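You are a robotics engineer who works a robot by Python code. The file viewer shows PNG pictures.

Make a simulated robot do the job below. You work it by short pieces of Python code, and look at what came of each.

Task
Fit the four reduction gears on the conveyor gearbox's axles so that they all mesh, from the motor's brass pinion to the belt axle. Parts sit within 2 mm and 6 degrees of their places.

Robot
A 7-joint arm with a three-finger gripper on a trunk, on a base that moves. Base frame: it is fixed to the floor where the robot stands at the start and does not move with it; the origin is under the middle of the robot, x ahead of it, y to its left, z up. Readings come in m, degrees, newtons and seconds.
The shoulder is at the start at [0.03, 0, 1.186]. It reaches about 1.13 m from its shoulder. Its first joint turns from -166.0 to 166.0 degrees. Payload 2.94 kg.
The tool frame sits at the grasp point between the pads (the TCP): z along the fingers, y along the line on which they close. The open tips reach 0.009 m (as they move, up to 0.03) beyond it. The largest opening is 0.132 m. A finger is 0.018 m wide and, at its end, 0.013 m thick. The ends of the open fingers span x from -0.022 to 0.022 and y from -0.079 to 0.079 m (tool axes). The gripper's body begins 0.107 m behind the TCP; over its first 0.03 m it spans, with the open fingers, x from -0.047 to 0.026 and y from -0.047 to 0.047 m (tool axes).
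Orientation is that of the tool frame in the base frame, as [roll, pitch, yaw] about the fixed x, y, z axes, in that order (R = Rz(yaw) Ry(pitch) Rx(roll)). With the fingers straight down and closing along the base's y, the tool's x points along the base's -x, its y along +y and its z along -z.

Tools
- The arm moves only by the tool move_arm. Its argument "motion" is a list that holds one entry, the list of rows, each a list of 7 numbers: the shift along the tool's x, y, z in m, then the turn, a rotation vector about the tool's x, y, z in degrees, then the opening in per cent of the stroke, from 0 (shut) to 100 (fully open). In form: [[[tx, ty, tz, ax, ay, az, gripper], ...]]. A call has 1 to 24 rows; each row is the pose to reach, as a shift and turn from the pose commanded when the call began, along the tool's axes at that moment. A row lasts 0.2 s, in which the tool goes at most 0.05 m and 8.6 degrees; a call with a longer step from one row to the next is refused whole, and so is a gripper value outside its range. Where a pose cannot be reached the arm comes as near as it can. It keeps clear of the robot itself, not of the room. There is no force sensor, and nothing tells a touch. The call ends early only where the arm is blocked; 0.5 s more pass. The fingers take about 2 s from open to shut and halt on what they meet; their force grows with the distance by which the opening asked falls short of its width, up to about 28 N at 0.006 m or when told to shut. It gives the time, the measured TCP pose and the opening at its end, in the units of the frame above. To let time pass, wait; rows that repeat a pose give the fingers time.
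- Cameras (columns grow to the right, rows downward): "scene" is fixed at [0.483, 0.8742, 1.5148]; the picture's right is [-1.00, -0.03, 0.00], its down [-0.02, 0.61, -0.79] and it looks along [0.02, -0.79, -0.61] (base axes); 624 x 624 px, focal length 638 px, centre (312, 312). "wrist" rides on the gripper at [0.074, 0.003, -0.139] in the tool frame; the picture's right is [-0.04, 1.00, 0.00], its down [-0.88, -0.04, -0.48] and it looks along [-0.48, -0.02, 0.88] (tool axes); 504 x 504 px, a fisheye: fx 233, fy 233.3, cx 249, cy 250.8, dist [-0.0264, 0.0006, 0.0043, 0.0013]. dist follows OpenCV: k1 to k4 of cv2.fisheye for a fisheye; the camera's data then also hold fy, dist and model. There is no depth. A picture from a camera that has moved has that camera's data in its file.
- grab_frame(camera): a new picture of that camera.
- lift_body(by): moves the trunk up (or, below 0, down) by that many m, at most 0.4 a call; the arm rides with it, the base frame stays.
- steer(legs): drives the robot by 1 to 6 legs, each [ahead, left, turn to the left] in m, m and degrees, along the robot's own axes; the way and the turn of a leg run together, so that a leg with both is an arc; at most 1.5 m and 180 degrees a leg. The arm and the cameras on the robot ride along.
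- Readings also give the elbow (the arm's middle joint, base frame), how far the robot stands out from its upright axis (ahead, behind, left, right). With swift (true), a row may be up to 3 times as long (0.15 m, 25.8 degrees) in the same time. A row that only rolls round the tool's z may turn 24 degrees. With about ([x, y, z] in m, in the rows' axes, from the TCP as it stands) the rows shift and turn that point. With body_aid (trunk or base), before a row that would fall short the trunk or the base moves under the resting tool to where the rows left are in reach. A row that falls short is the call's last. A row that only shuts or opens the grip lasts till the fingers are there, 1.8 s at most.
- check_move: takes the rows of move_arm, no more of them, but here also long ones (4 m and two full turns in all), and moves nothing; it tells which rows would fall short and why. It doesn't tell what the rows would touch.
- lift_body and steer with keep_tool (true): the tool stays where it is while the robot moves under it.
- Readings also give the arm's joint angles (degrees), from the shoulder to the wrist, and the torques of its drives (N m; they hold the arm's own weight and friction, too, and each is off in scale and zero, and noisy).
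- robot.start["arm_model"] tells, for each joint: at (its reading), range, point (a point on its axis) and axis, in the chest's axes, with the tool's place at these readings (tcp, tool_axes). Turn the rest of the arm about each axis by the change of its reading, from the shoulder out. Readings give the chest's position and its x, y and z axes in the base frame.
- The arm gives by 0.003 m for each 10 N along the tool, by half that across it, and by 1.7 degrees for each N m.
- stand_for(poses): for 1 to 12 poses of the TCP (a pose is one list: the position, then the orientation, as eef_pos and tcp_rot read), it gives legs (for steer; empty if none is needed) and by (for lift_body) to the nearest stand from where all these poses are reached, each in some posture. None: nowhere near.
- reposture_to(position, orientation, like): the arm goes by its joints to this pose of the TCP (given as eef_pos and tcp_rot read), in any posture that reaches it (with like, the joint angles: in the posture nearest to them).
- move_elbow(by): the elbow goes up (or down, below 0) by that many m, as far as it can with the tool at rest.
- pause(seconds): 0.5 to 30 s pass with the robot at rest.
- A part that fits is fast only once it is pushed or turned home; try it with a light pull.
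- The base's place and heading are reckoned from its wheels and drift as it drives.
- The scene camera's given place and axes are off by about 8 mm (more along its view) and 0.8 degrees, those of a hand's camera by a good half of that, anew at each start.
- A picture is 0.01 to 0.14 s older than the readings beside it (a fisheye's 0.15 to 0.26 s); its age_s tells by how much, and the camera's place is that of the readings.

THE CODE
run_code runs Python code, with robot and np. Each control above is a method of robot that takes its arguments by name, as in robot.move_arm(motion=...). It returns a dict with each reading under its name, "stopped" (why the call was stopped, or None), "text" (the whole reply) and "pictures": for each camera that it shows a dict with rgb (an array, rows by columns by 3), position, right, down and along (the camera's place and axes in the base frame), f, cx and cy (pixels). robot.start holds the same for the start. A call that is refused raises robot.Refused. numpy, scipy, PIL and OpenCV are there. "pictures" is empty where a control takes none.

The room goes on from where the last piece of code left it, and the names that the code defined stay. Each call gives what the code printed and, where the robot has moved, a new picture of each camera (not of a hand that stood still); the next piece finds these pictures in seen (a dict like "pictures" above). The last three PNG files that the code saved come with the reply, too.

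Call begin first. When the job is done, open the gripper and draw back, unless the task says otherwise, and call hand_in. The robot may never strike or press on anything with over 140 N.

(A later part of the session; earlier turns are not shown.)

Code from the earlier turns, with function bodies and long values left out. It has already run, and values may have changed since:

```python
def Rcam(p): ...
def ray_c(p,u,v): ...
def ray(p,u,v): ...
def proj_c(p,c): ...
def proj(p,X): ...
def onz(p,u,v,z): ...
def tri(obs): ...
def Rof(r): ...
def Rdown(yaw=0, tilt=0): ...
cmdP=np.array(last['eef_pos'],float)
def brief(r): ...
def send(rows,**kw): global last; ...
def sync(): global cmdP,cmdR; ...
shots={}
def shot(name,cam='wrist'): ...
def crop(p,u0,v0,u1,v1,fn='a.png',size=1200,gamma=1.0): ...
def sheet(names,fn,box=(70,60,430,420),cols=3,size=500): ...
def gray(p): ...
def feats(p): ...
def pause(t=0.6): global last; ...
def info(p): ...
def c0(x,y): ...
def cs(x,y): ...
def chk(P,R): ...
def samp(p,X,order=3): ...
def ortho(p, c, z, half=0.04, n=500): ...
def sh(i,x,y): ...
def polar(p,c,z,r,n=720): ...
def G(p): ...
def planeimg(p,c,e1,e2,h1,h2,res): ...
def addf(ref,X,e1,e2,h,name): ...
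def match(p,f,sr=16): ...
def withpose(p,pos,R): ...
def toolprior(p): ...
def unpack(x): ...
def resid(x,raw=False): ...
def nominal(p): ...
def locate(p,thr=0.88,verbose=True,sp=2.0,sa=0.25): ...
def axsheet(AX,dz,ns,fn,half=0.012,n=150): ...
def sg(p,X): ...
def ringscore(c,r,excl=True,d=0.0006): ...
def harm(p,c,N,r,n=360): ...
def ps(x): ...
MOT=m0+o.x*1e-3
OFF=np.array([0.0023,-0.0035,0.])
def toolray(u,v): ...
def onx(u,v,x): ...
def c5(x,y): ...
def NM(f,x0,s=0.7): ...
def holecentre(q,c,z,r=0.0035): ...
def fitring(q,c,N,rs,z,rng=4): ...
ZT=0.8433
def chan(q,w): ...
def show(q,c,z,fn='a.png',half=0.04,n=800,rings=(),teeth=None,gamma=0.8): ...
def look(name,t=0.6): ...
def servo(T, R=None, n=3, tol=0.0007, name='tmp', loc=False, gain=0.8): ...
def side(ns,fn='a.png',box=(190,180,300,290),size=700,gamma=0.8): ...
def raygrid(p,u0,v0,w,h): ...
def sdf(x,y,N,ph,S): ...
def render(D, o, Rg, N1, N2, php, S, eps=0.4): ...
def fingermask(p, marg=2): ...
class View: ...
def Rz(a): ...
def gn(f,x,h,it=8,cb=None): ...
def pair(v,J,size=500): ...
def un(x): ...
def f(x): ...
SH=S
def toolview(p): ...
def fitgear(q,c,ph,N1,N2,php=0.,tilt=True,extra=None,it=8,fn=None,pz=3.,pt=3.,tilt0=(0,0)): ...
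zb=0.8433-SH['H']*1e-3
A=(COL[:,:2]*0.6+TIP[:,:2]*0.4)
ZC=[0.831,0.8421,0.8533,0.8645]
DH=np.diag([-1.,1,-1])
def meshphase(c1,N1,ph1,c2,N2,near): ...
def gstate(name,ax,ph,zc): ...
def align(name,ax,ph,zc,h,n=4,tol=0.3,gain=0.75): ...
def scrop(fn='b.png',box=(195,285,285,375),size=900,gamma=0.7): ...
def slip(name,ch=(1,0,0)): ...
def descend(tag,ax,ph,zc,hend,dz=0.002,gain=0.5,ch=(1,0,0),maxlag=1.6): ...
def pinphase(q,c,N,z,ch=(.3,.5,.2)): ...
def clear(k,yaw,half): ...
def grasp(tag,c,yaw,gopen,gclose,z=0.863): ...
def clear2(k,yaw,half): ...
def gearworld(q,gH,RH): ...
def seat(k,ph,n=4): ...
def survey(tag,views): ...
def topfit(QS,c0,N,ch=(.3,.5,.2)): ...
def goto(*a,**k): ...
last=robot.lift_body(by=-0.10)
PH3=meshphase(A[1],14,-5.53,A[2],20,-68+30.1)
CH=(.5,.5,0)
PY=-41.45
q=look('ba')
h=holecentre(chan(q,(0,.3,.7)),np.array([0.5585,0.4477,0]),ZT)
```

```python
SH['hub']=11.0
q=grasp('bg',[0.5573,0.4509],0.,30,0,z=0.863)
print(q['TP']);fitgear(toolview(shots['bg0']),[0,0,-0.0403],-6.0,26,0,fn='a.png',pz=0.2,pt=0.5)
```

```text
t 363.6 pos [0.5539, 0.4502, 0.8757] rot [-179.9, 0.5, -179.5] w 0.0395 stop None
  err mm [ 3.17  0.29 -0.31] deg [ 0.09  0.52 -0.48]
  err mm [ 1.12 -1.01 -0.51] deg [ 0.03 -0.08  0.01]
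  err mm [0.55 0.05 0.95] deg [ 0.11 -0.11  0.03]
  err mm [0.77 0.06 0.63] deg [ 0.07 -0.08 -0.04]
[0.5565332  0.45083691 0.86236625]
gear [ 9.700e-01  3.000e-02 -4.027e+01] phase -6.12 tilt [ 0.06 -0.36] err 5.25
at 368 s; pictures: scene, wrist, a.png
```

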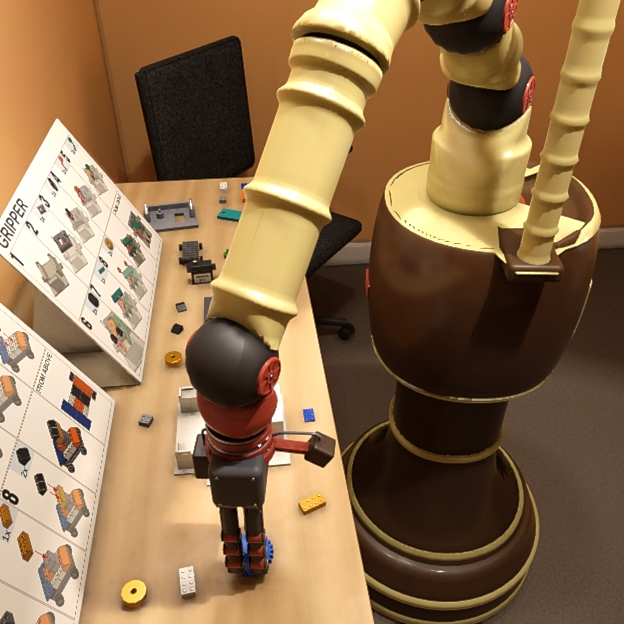

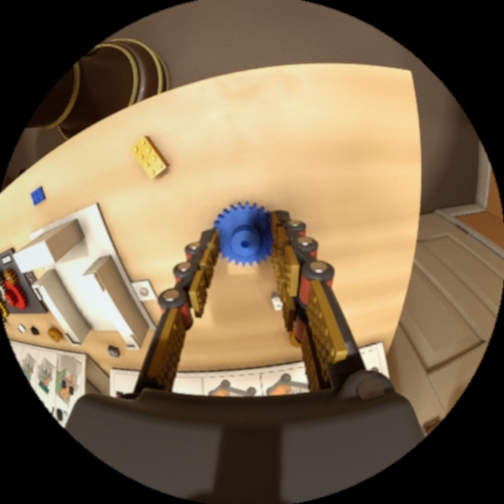

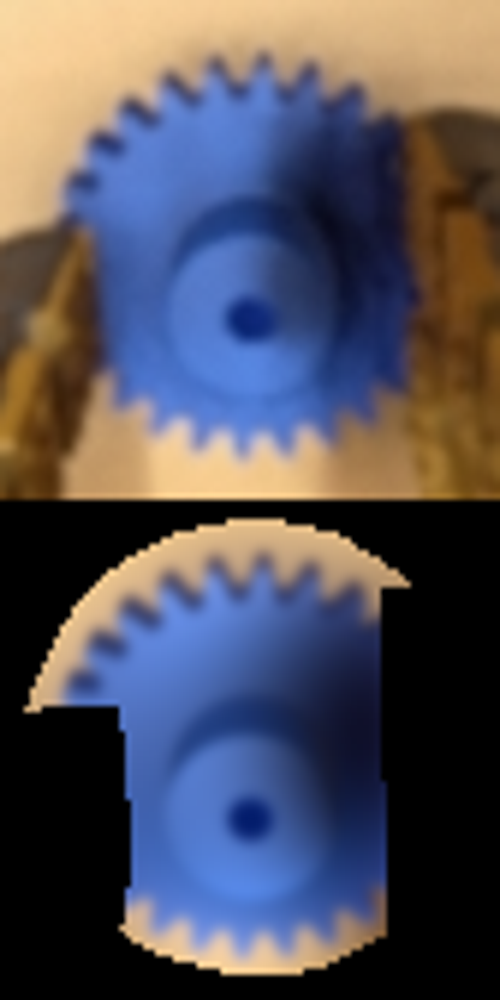

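```python
goto(cmdP+[0.0007,0,0.0005],quiet=True)
goto(g=20,hold=1); q0=look('bg1')
goto(g=12.5,hold=3); q1=look('bg2',1.0); brief(last); print(q0['TP'],q1['TP'])
goto(cmdP+[0,0,0.015],step=0.004); q2=look('bg3')
goto(cmdP+[0,0,0.06],step=0.015); q3=look('bg4')
side(['bg2','bg3','bg4'],size=520)
for n in ('bg1','bg2','bg3','bg4'):
    fitgear(toolview(shots[n]),[0,0,-0.0402],-6.1,26,0,fn='b.png',pz=0.1,pt=0.5)
```

```text
t 369.5 pos [0.5575, 0.4502, 0.8651] rot [-179.9, -0.1, 180.0] w 0.0269 stop None
t 371.7 pos [0.5575, 0.4506, 0.8651] rot [-179.9, -0.3, 179.9] w 0.0204 stop None
t 372.7 pos [0.5575, 0.4506, 0.8651] rot [-179.9, -0.3, 179.9] w 0.0204 stop None
[0.55731862 0.45077046 0.86361187] [0.55734553 0.45119492 0.86419169]
t 373.9 pos [0.5565, 0.4496, 0.879] rot [-179.9, -0.2, 179.9] w 0.0204 stop None
t 376.0 pos [0.5581, 0.4531, 0.9371] rot [-179.9, -0.3, 179.9] w 0.0204 stop None
gear [ -0.42   0.09 -40.3 ] phase -6.17 tilt [ 0.12 -0.38] err 4.65
gear [ -0.38   0.81 -40.31] phase -5.99 tilt [-0.11 -0.42] err 4.43
gear [ -0.29   0.83 -40.27] phase -5.97 tilt [ 0.12 -0.72] err 4.23
gear [ -0.27   0.8  -40.31] phase -6.03 tilt [-0.2  -0.92] err 3.92
at 377 s; pictures: scene, wrist, a.png, b.png
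```

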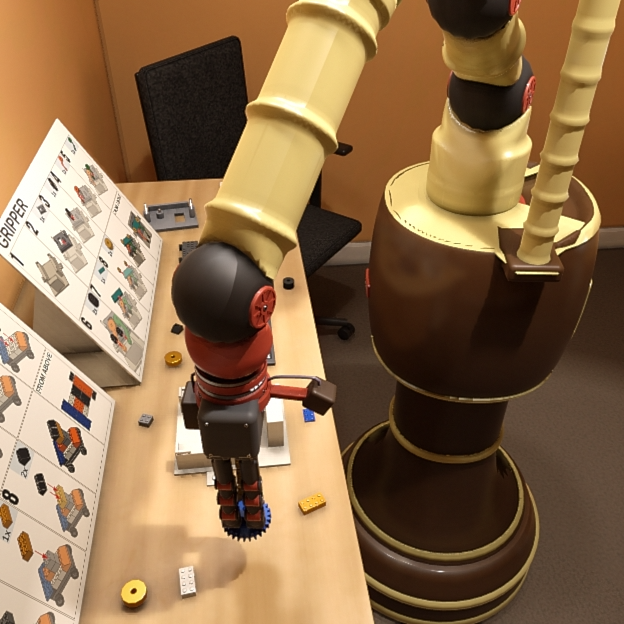

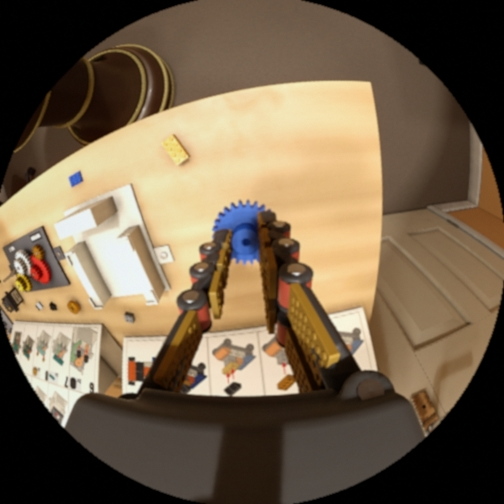

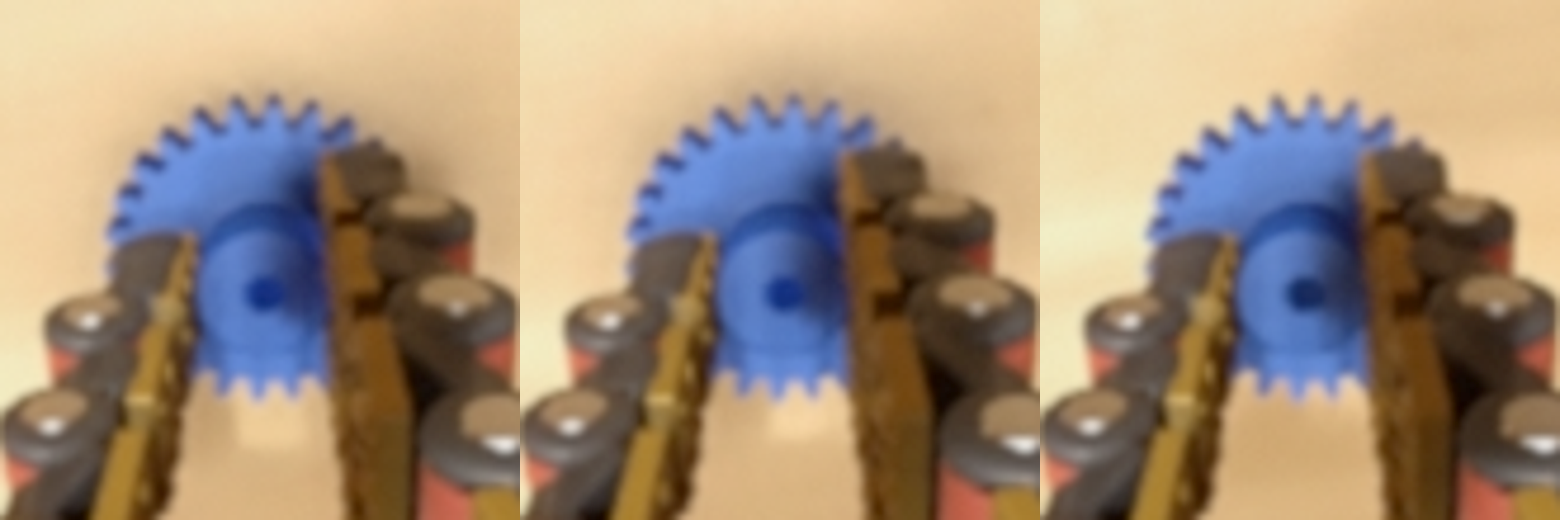

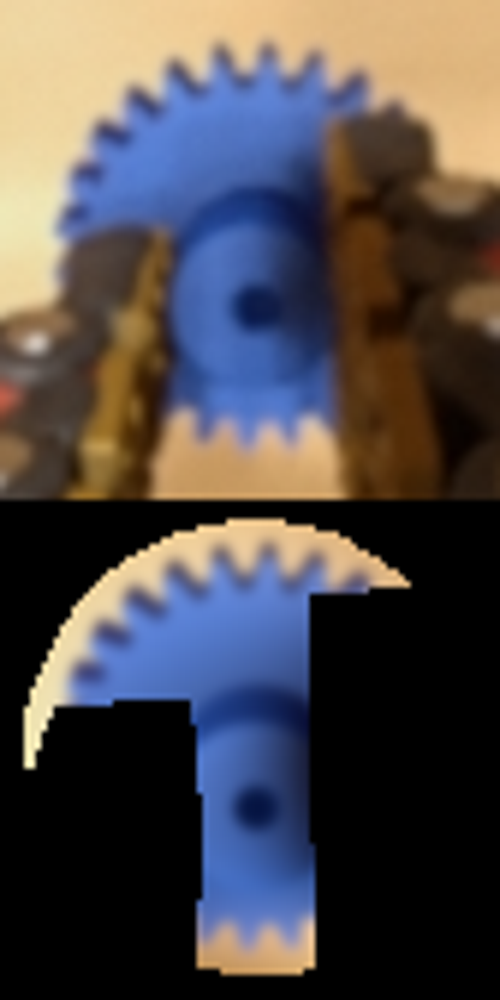

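```python
gH=np.array([-0.0001,0.0008,-0.0409]);RH=Rz(-6.0);CH=(0,.4,.6)
PH4=meshphase(A[2],12,PY,A[3],26,80-6);print(PH4+6,clear2(3,PH4+6,0.015))
Rt=Rz(PH4)@RH.T@DH;T=np.r_[A[3],0]-OFF-Rt@DH@gH
print(chk([T[0],T[1],0.905],Rt))
goto([0.58,0.38,1.0],Rdown(10))
goto([T[0],T[1],0.997],Rt)
print(last['joint angles'])
q=align('p0',A[3],PH4,ZC[3],0.09,n=1);locate(shots['p0'])
fitgear(toolview(shots['p0']),gH,-6,26,0,pz=0.1,pt=0.5,fn='c.png')
crop(q,130,100,370,340,gamma=0.8);scrop(box=(195,275,285,365))
```

```text
82.94066685378183 23.798412860421813
every row is in reach
t 377.8 pos [0.5764, 0.3826, 1.001] rot [-180.0, 0.1, -169.8] w 0.0204 stop None
t 380.9 pos [0.6237, 0.0022, 0.9954] rot [-179.5, -0.2, -96.9] w 0.0204 stop None
[-19.5, 8.5, 16.2, 123.6, -0.4, 31.1, -63.3]
p0: dxy -0.10 +1.38 h 90.27 dphase +0.11 tilt [-0.56  0.01] z-cmd -1.32 w 0.0204 tq [-22.06, -16.85, -7.91]
p0: dxy -0.58 +0.59 h 90.90 dphase +0.07 tilt [0.01 0.08] z-cmd -0.49 w 0.0204 tq [-21.84, -16.79, -8.06]
loc n 48 med 0.12 TCP [ 0.6254 -0.0028  0.9963] vs cmd [ 1.66 -1.81 -0.49] rot vs cmd [-0.08 -0.41  0.07] sd [0.12 0.15 0.17 0.03 0.05 0.03]
gear [ -0.32   0.63 -40.94] phase -6.12 tilt [-0.66  0.43] err 4.42
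at 383 s; pictures: scene, wrist, c.png, a.png, b.png
```

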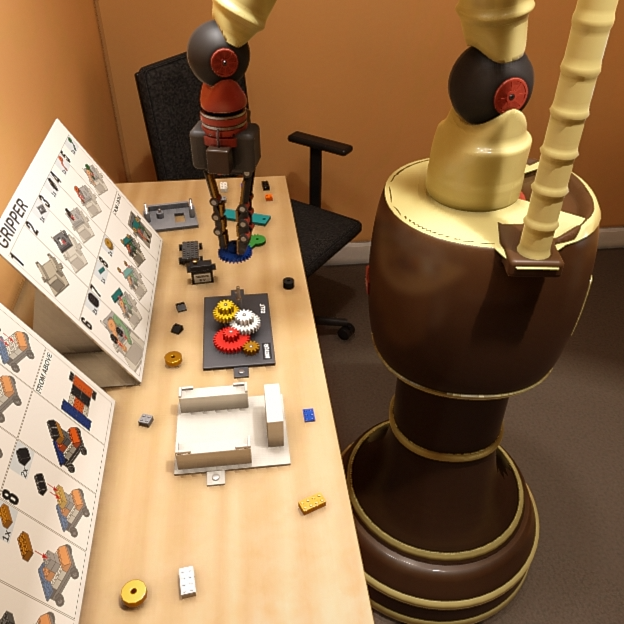

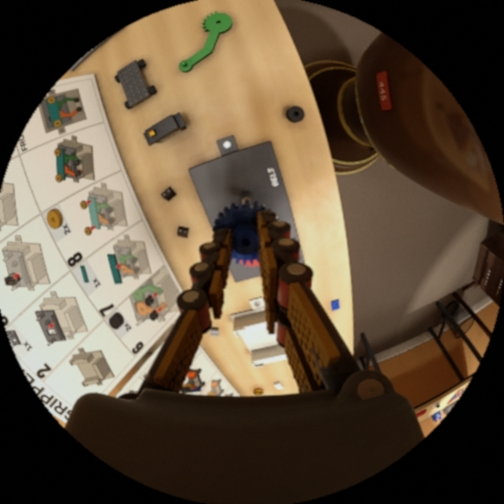

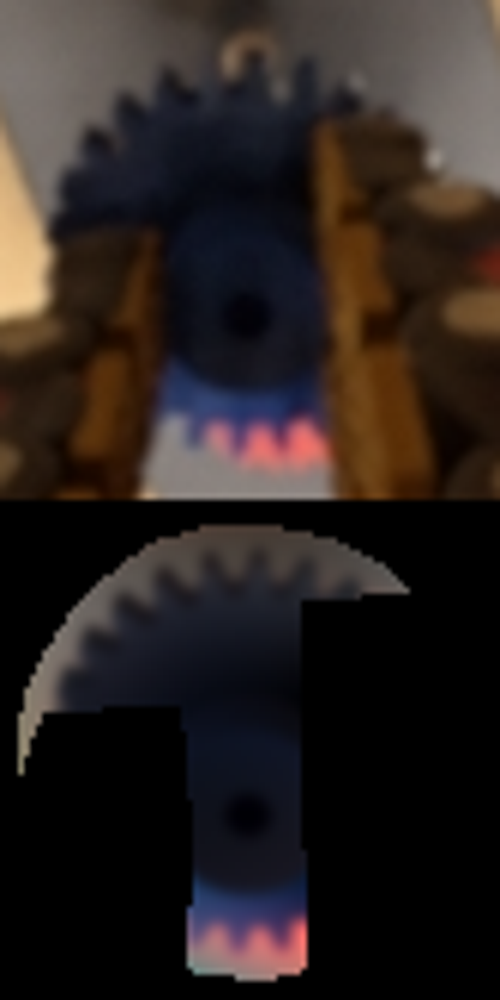

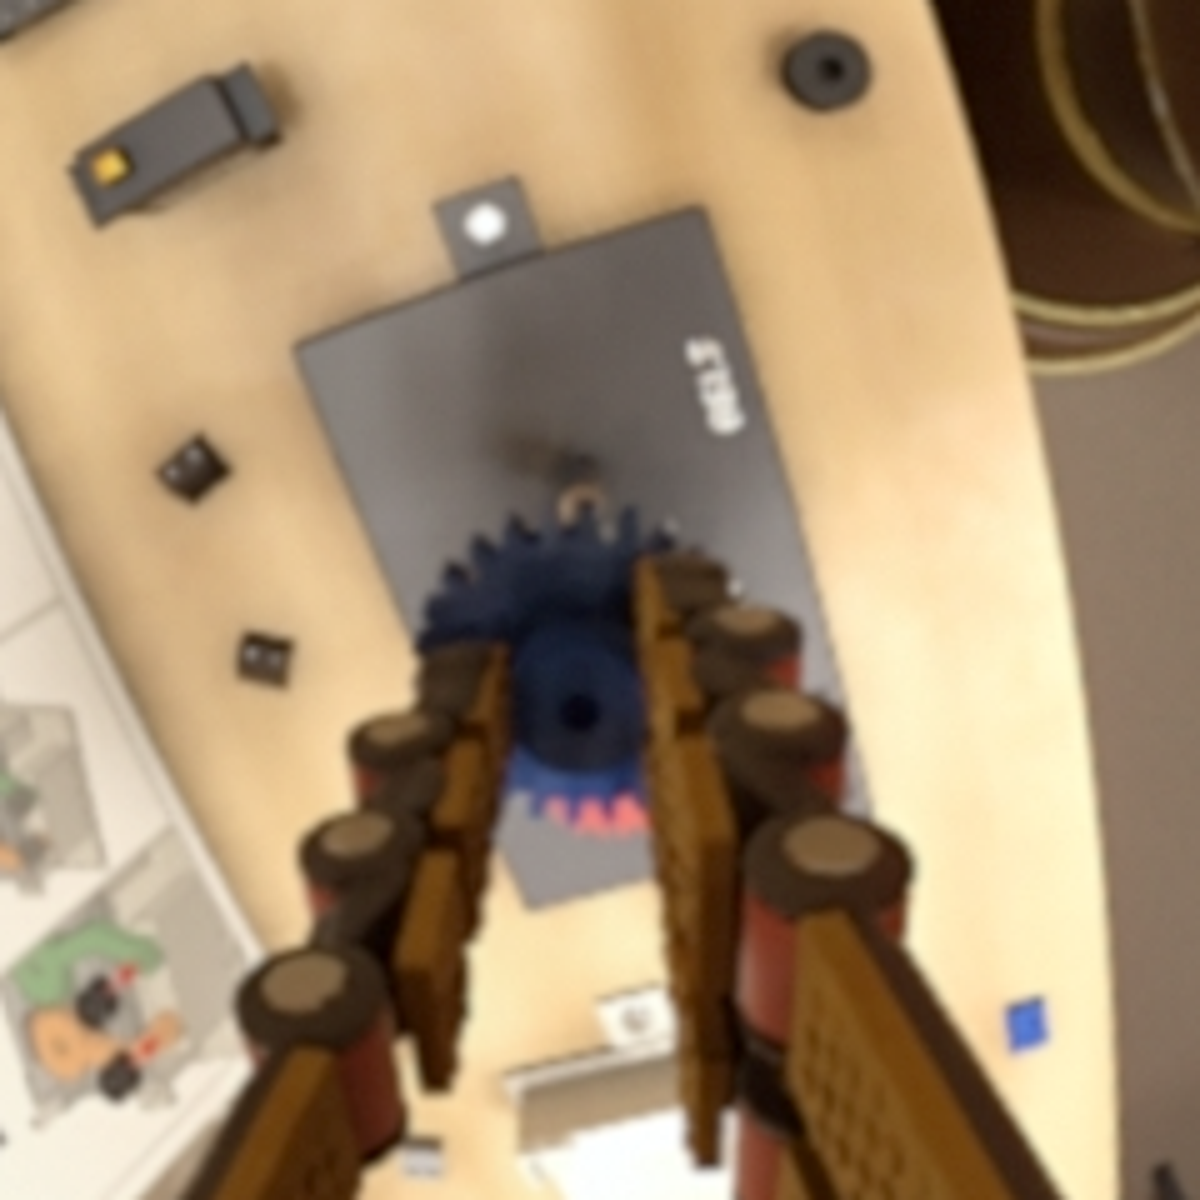

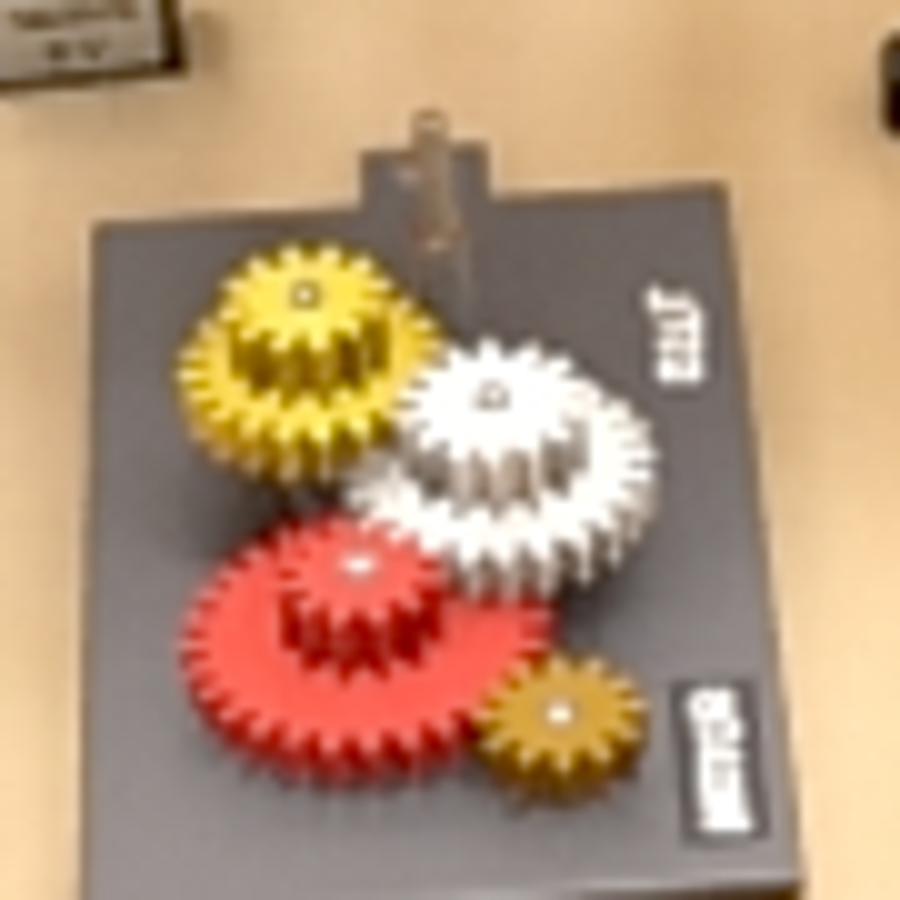

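```python
CH=(0,0,1)
goto(cmdP+[0,0,-0.042],step=0.01)
q=align('p1',A[3],PH4,ZC[3],0.047,n=2,tol=0.5)
goto(cmdP+[0,0,-0.013],step=0.004)
q=align('p2',A[3],PH4,ZC[3],0.033,n=3,tol=0.4,gain=0.6)
q=descend('d',A[3],PH4,ZC[3],0.020,gain=0.5,ch=CH,maxlag=2.0)
scrop(box=(195,275,285,365));crop(q,170,140,330,300,gamma=0.7,size=900)
```

```text
t 384.3 pos [0.6225, 0.0003, 0.9554] rot [179.8, -0.2, -97.0] w 0.0204 stop None
p1: dxy -0.82 +0.88 h 50.02 dphase +0.07 tilt [0.03 0.11] z-cmd +0.63 w 0.0204 tq [-23.09, -16.85, -6.77]
p1: dxy +0.01 -0.23 h 47.52 dphase +0.09 tilt [0.05 0.12] z-cmd +0.39 w 0.0204 tq [-22.41, -16.83, -7.12]
t 386.8 pos [0.623, -0.0022, 0.9399] rot [179.8, -0.2, -97.0] w 0.0204 stop None
p2: dxy -1.76 -1.69 h 35.72 dphase +0.07 tilt [0.05 0.15] z-cmd +1.59 w 0.0204 tq [-23.12, -17.05, -6.42]
p2: dxy -0.42 -0.78 h 33.76 dphase +0.07 tilt [0.01 0.14] z-cmd +1.26 w 0.0204 tq [-23.2, -16.61, -6.28]
p2: dxy +0.59 +0.20 h 33.11 dphase +0.07 tilt [0.02 0.14] z-cmd +1.06 w 0.0204 tq [-22.91, -16.54, -6.58]
p2: dxy +0.73 -0.73 h 32.21 dphase +0.06 tilt [-0.03  0.15] z-cmd +0.23 w 0.0204 tq [-23.57, -17.38, -6.23]
ds: dxy +0.73 -0.78 h 32.18 dphase +0.06 tilt [-0.03  0.15] z-cmd +0.20 w 0.0204 tq [-23.32, -17.49, -6.64]
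    hole in hand [0.03 0.58]
d1: dxy -0.49 +0.42 h 30.66 dphase +0.07 tilt [0.04 0.15] z-cmd +0.68 w 0.0204 tq [-23.85, -16.93, -6.55]
    hole in hand [0.04 0.68]
d2: dxy -0.45 +0.41 h 28.94 dphase +0.04 tilt [-0.07  0.17] z-cmd +0.96 w 0.0204 tq [-23.72, -16.92, -6.62]
    hole in hand [0.05 0.64]
d3: dxy +0.48 -0.64 h 26.15 dphase +0.05 tilt [-0.12  0.15] z-cmd +0.18 w 0.0204 tq [-23.05, -16.59, -6.86]
    hole in hand [0.16 0.67]
d4: dxy -0.31 -0.78 h 24.37 dphase +0.06 tilt [-0.1   0.15] z-cmd +0.40 w 0.0204 tq [-23.66, -16.62, -6.06]
    hole in hand [-0.01  0.58]
d5: dxy -0.26 -0.21 h 21.60 dphase +0.01 tilt [-0.13  0.26] z-cmd -0.37 w 0.0204 tq [-23.95, -17.65, -6.26]
    hole in hand [0.2  0.62]
d6: dxy -0.34 -0.32 h 20.38 dphase +0.04 tilt [-0.11  0.17] z-cmd +0.01 w 0.0204 tq [-23.64, -16.77, -5.63]
    hole in hand [0.06 0.67]
at 397 s; pictures: scene, wrist, b.png, a.png
```

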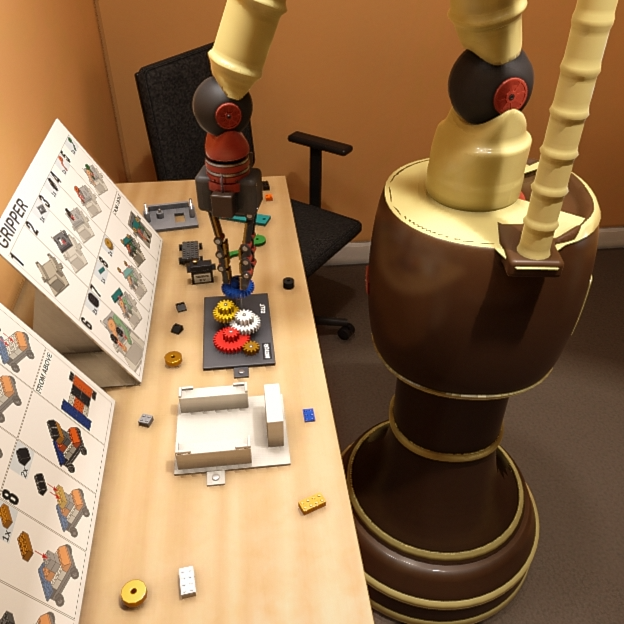

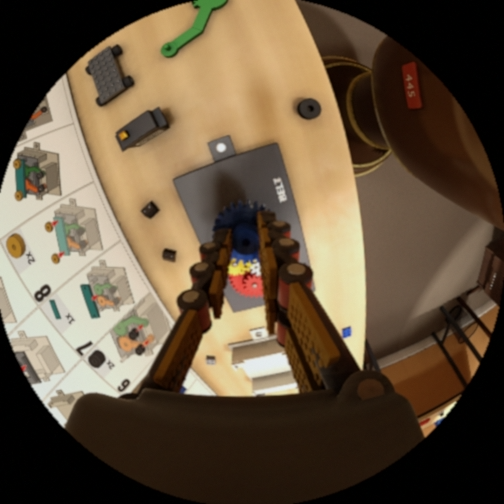

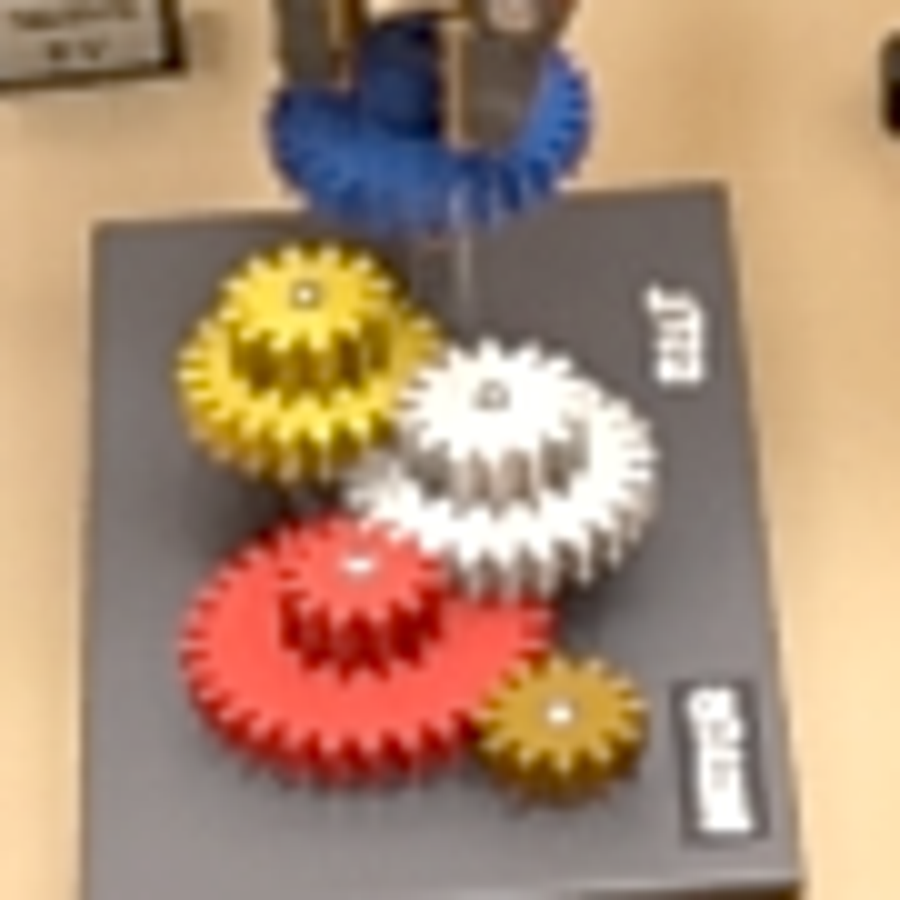

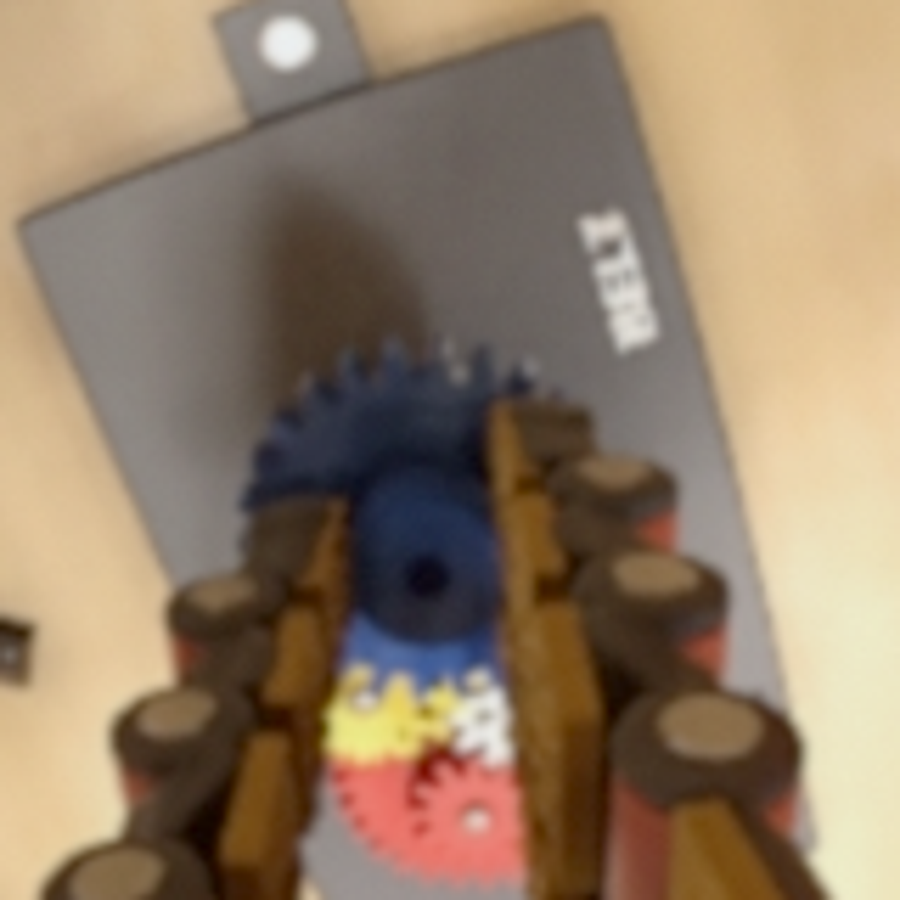

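```python
q=descend('e',A[3],PH4,ZC[3],0.004,gain=0.2,ch=CH,maxlag=2.0)
scrop(box=(195,275,285,365));crop(q,170,140,330,300,gamma=0.7,size=900)
```

```text
es: dxy -0.29 -0.33 h 20.43 dphase +0.04 tilt [-0.1   0.16] z-cmd +0.05 w 0.0204 tq [-23.83, -16.09, -6.09]
    hole in hand [0.13 0.53]
e1: dxy -0.29 -0.29 h 18.32 dphase +0.01 tilt [-0.07  0.31] z-cmd -0.06 w 0.0204 tq [-23.51, -16.75, -6.03]
    hole in hand [0.15 0.5 ]
e2: dxy -0.25 -0.37 h 16.49 dphase +0.08 tilt [-0.08  0.2 ] z-cmd +0.11 w 0.0204 tq [-24.16, -16.69, -6.04]
    hole in hand [0.2  0.59]
e3: dxy -0.26 -0.51 h 14.96 dphase +0.07 tilt [-0.04  0.16] z-cmd +0.59 w 0.0204 tq [-23.77, -16.84, -6.07]
    hole in hand [0.21 0.58]
e4: dxy -0.22 -0.33 h 13.12 dphase +0.02 tilt [-0.03  0.3 ] z-cmd +0.75 w 0.0204 tq [-24.26, -17.58, -6.08]
    hole in hand [0.21 0.63]
e5: dxy -0.26 -0.26 h 10.62 dphase -0.03 tilt [-0.    0.42] z-cmd +0.24 w 0.0204 tq [-24.51, -17.01, -6.6]
    hole in hand [0.19 0.65]
e6: dxy -0.23 -0.19 h 8.83 dphase -0.04 tilt [-0.01  0.45] z-cmd +0.46 w 0.0204 tq [-24.77, -17.05, -6.15]
    hole in hand [0.02 0.63]
e7: dxy -0.22 -0.29 h 6.92 dphase -0.01 tilt [0.02 0.4 ] z-cmd +0.54 w 0.0204 tq [-24.26, -17.37, -6.78]
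    hole in hand [-0.09  0.83]
e8: dxy -0.30 -0.21 h 5.75 dphase +0.01 tilt [-0.12  0.54] z-cmd +1.37 w 0.0204 tq [-24.21, -16.34, -5.83]
    hole in hand [0.31 0.68]
e9: dxy -0.29 -0.19 h 5.64 dphase +0.00 tilt [-0.04  0.57] z-cmd +3.02 w 0.0204 tq [-23.73, -17.6, -6.7]
    hole in hand [0.24 0.83]
CHECK
at 407 s; pictures: scene, wrist, b.png, a.png
```

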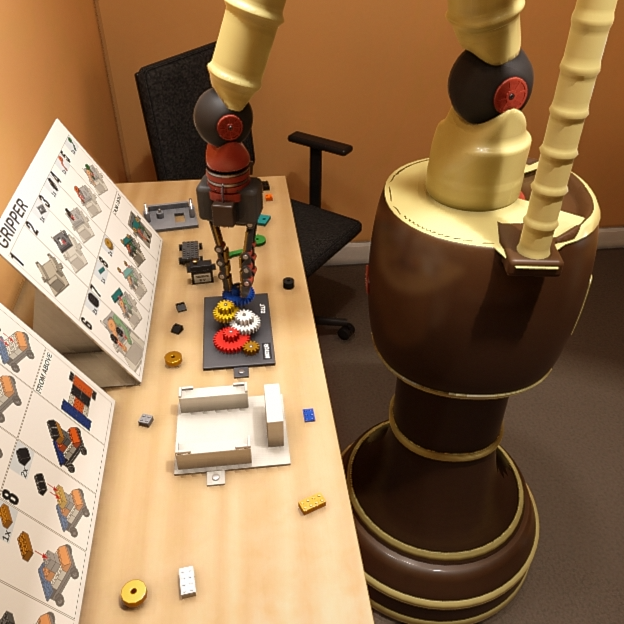

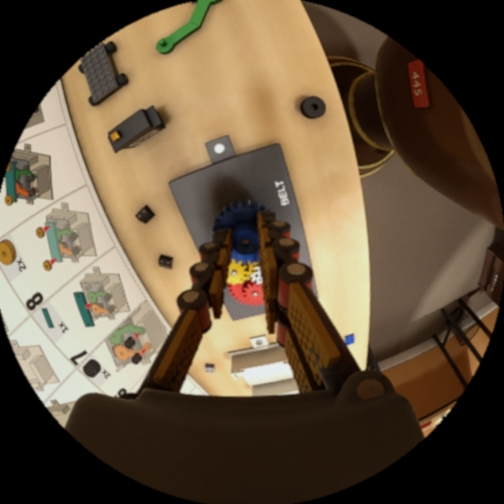

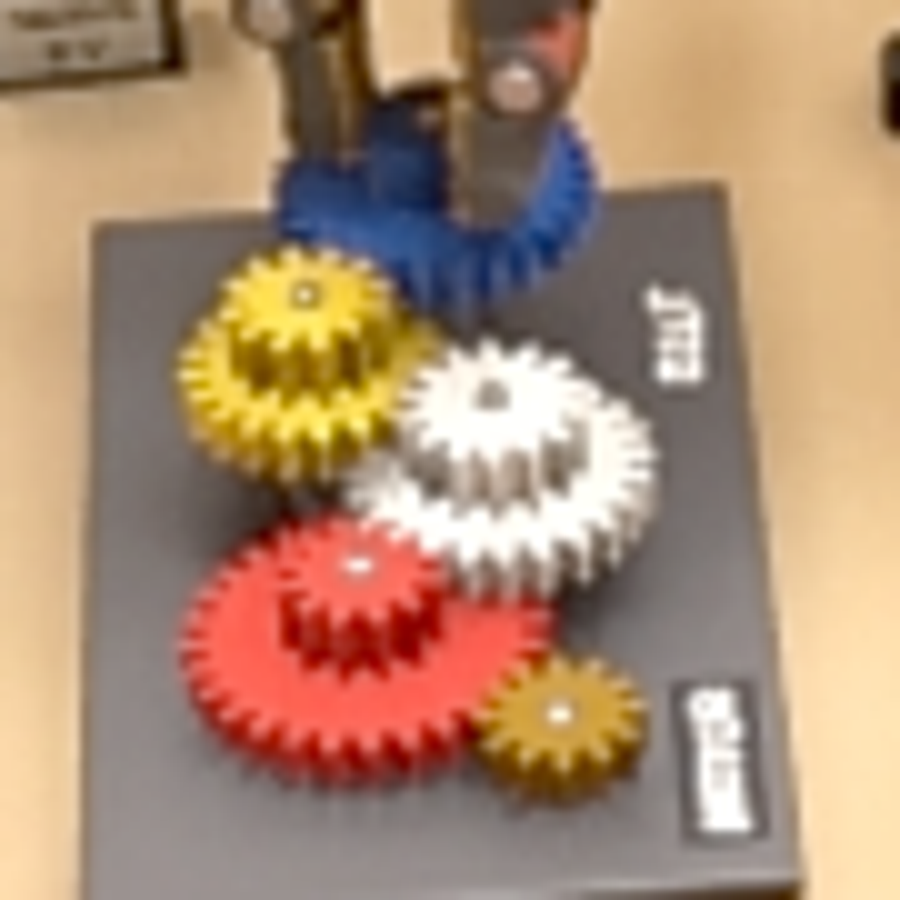

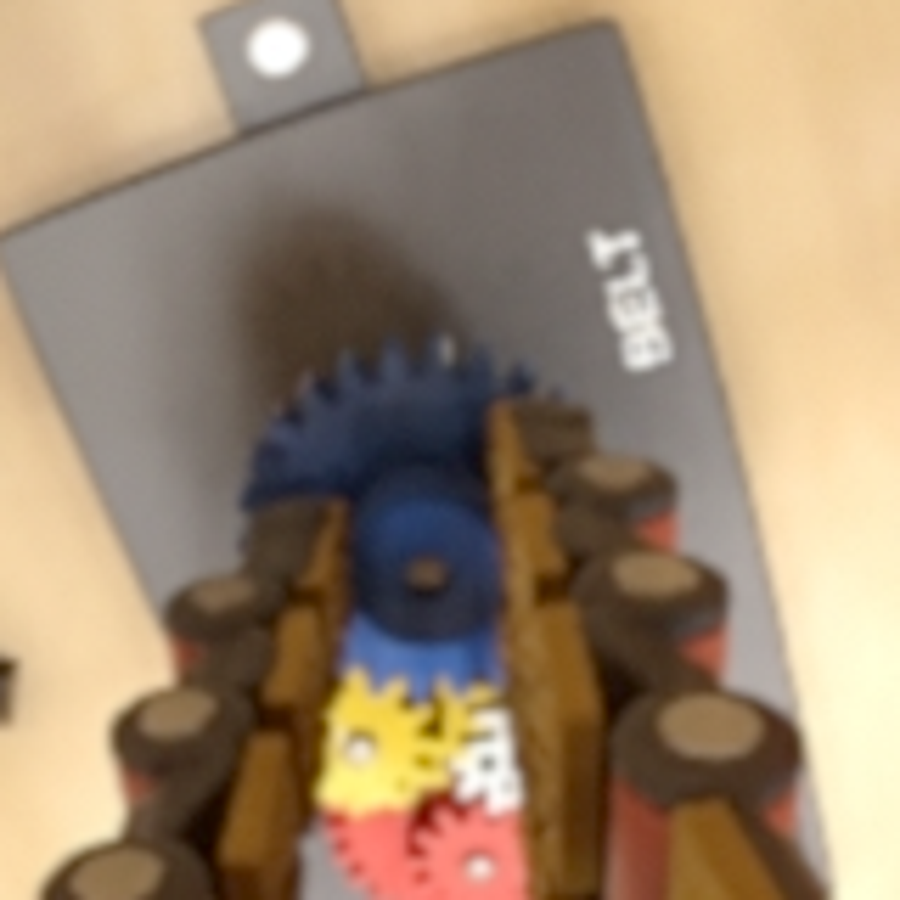

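```python
goto(cmdP+[0,0,-0.0008],quiet=True);q,c,_,_=gstate('e10',A[3],PH4,ZC[3]);print(last['joint angles'],last['chest position'],last['text'][-400:])
```

```text
e10: dxy -0.22 -0.16 h 4.37 dphase -0.02 tilt [-0.03  0.54] z-cmd +2.54 w 0.0204 tq [-24.19, -17.25, -6.91]
[-19.5, 16.5, 21.8, 121.0, -1.3, 20.8, -62.3] [0.1988, -0.1374, 1.1879] [-19.5, 16.5, 21.8, 121.0, -1.3, 20.8, -62.3]
joint torques: [-3.45, -24.19, -17.25, -6.91, 0.65, -0.69, 0.04]
elbow: [0.4466, -0.0614, 1.552]
trunk travel left (down, up): [-0.252, 0.288]
robot x, y, heading: [0.1946, -0.1383, 0.1]
stands out: [0.491, 0.299, 0.274, 0.271]
chest position: [0.1988, -0.1374, 1.1879]
chest axes: [[1.0, -0.0005, -0.0037], [0.0005, 1.0, -0.0008], [0.0037, 0.0008, 1.0]]
at 408 s; pictures: scene, wrist
```

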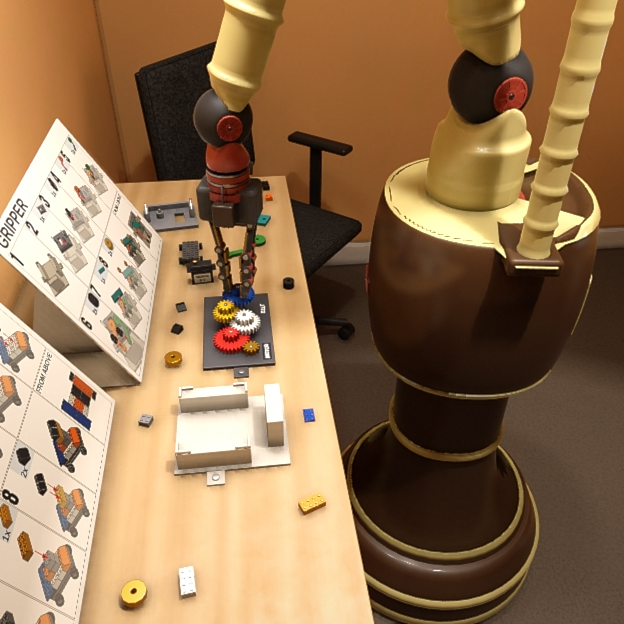

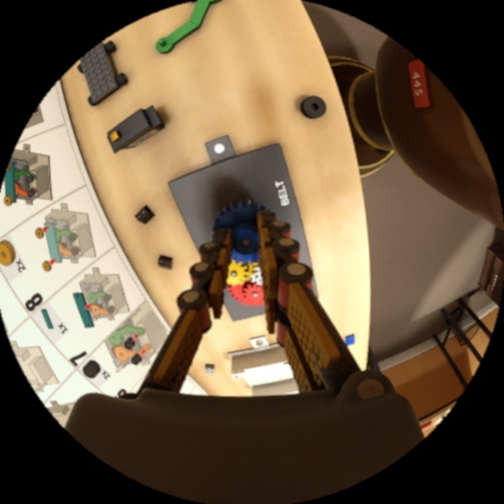

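```python
goto(cmdP+[0,-0.0009,0],quiet=True);q,c,_,_=gstate('e11',A[3],PH4,ZC[3]);print(last['joint torques'])
for i in range(3):
    z=c[2];goto(cmdP+[0,0,-0.001],quiet=True);q,c,_,_=gstate('e12',A[3],PH4,ZC[3]);print(last['joint torques'])
    if c[2]-ZC[3]<0.0032 and z-c[2]<0.0002: break
```

```text
e11: dxy -0.19 -0.18 h 4.18 dphase -0.04 tilt [-0.01  0.43] z-cmd +2.35 w 0.0204 tq [-24.68, -17.2, -6.59]
[-2.28, -24.68, -17.2, -6.59, 0.51, -0.45, -0.03]
e12: dxy -0.20 -0.19 h 2.76 dphase -0.03 tilt [-0.01  0.37] z-cmd +1.93 w 0.0204 tq [-24.61, -17.26, -6.22]
[-2.48, -24.61, -17.26, -6.22, 0.41, -0.3, 0.07]
e12: dxy -0.02 -0.35 h 2.17 dphase +0.08 tilt [0.12 0.26] z-cmd +2.34 w 0.0204 tq [-24.12, -17.31, -7.15]
[-0.12, -24.12, -17.31, -7.15, 0.08, -0.59, 0.0]
e12: dxy +0.01 -0.35 h 2.10 dphase +0.07 tilt [0.05 0.2 ] z-cmd +3.28 w 0.0204 tq [-21.73, -14.9, -6.55]
[-0.07, -21.73, -14.9, -6.55, -0.1, -0.67, 0.1]
at 411 s; pictures: scene, wrist
```

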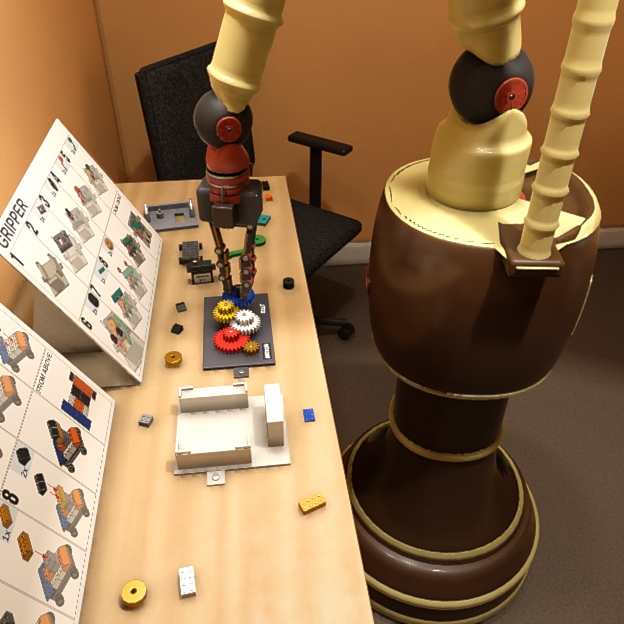

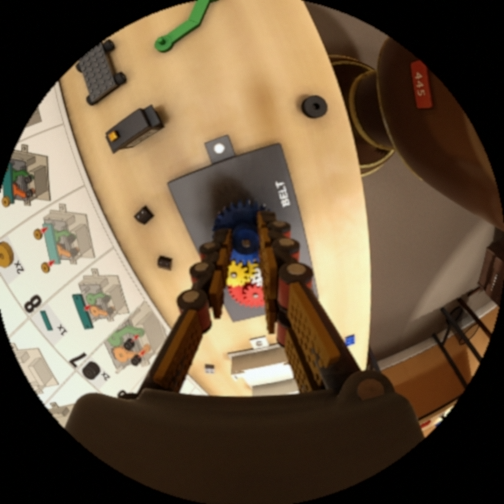

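```python
goto(cmdP+[0,0,0.002],quiet=True)
goto(g=23,hold=2);pause()
goto(cmdP+[0,0,0.036],step=0.006);goto(cmdP+[0,0,0.02],g=100,step=0.015,hold=4)
QS=survey('z',[((0.625,0.0,0.955),83,0),((0.63,0.05,0.955),45,0),((0.60,0.02,0.955),0,0),((0.66,0.02,0.955),0,0),((0.63,0.02,0.955),0,22),((0.63,0.04,0.955),-45,0),((0.63,0.05,0.955),-90,0),((0.63,-0.02,0.955),-90,0)])
goto([0.62,0.02,0.99],Rdown(-30))
cm=topfit(QS,MOT,12);cr=topfit(QS,np.r_[A[0],0.854],12,(1,0,0));cw=topfit(QS,np.r_[A[1],0.865],14,(0,0,1));cy=topfit(QS,np.r_[A[2],0.876],12,(.5,.5,0))
fb=[fitgear(q,np.r_[A[3],ZC[3]+0.002],PH4,26,0,pz=0.3,pt=0.5) for q in QS]
cb,e_=tri([(q,*proj(q,f_[0]+[0,0,SH['H']*1e-3])) for q,f_ in zip(QS,fb)]);print('blue top',np.round(cb*1e3,2),e_,PH4)
print('axles',np.round(A*1e3,2))
for i,fn in ((4,'a.png'),(6,'c.png')):
    u,v=proj(QS[i],[0.622,0.04,0.86]).astype(int);crop(QS[i],u-80,v-80,u+80,v+80,fn,size=1000)
scrop(box=(195,275,285,365))
```

```text
t 413.0 pos [0.6257, -0.0008, 0.9062] rot [179.8, -0.2, -97.0] w 0.0308 stop None
t 415.2 pos [0.6241, -0.0001, 0.9414] rot [179.8, -0.2, -97.0] w 0.0308 stop None
t 417.2 pos [0.6247, -0.0009, 0.9633] rot [179.7, -0.2, -96.7] w 0.1319 stop None
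t 437.2 pos [0.6173, 0.0206, 0.99] rot [180.0, 0.4, 150.7] w 0.1319 stop None
[594.94  94.85 843.08] phase 8.61 [(np.float64(9.0), 13), (np.float64(8.4), 14), (np.float64(8.5), 17), (np.float64(8.6), 32), (np.float64(8.4), 23), (np.float64(8.6), 39), (np.float64(8.7), 37), (np.float64(8.6), 31)]
[629.57  73.85 854.66] phase -8.17 [(np.float64(-9.7), 7), (np.float64(-9.9), 3), (np.float64(-7.3), 9), (np.float64(-8.6), 12), (np.float64(-9.6), 9), (np.float64(-7.4), 13), (np.float64(-6.7), 14), (np.float64(-9.0), 6)]
[610.45  42.98 865.27] phase -5.49 [(np.float64(-4.5), 18), (np.float64(-5.8), 34), (np.float64(-5.7), 25), (np.float64(-6.1), 22), (np.float64(-5.6), 11), (np.float64(-5.3), 27), (np.float64(-5.2), 33), (np.float64(-5.6), 20)]
[642.32  30.37 876.2 ] phase -11.45 [(np.float64(-10.9), 20), (np.float64(-11.5), 28), (np.float64(-11.5), 25), (np.float64(-11.5), 31), (np.float64(-11.7), 23), (np.float64(-11.3), 26), (np.float64(-11.2), 29), (np.float64(-12.2), 16)]
gear [625.38  -3.79 866.46] phase 76.51 tilt [-0.06 -0.19] err 7.82
gear [624.82  -3.4  866.97] phase 76.5 tilt [-0.23  0.35] err 6.08
gear [624.9   -3.57 866.77] phase 76.39 tilt [-0.87  0.37] err 5.56
gear [625.16  -3.56 866.78] phase 76.73 tilt [0.01 0.14] err 5.22
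gear [625.18  -3.59 866.55] phase 76.69 tilt [-0.19 -0.25] err 5.78
gear [625.09  -3.39 866.76] phase 76.73 tilt [0.03 0.14] err 5.42
gear [625.29  -3.42 866.34] phase 76.78 tilt [ 0.28 -0.37] err 9.61
gear [625.22  -3.33 866.64] phase 76.62 tilt [ 0.75 -0.73] err 8.3
blue top [625.24  -3.61 886.66] [array([0.2, 0. ]), array([-0.3,  0. ]), array([ 0.1, -0. ]), array([ 0.1, -0.1]), array([0., 0.]), array([ 0.1, -0.1]), array([-0.,  0.]), array([0.1, 0.1])] 76.94066685378183
axles [[629.14  73.8 ]
 [610.32  43.07]
 [642.25  30.52]
 [625.12  -3.43]]
at 437 s; pictures: scene, wrist, a.png, c.png, b.png
```

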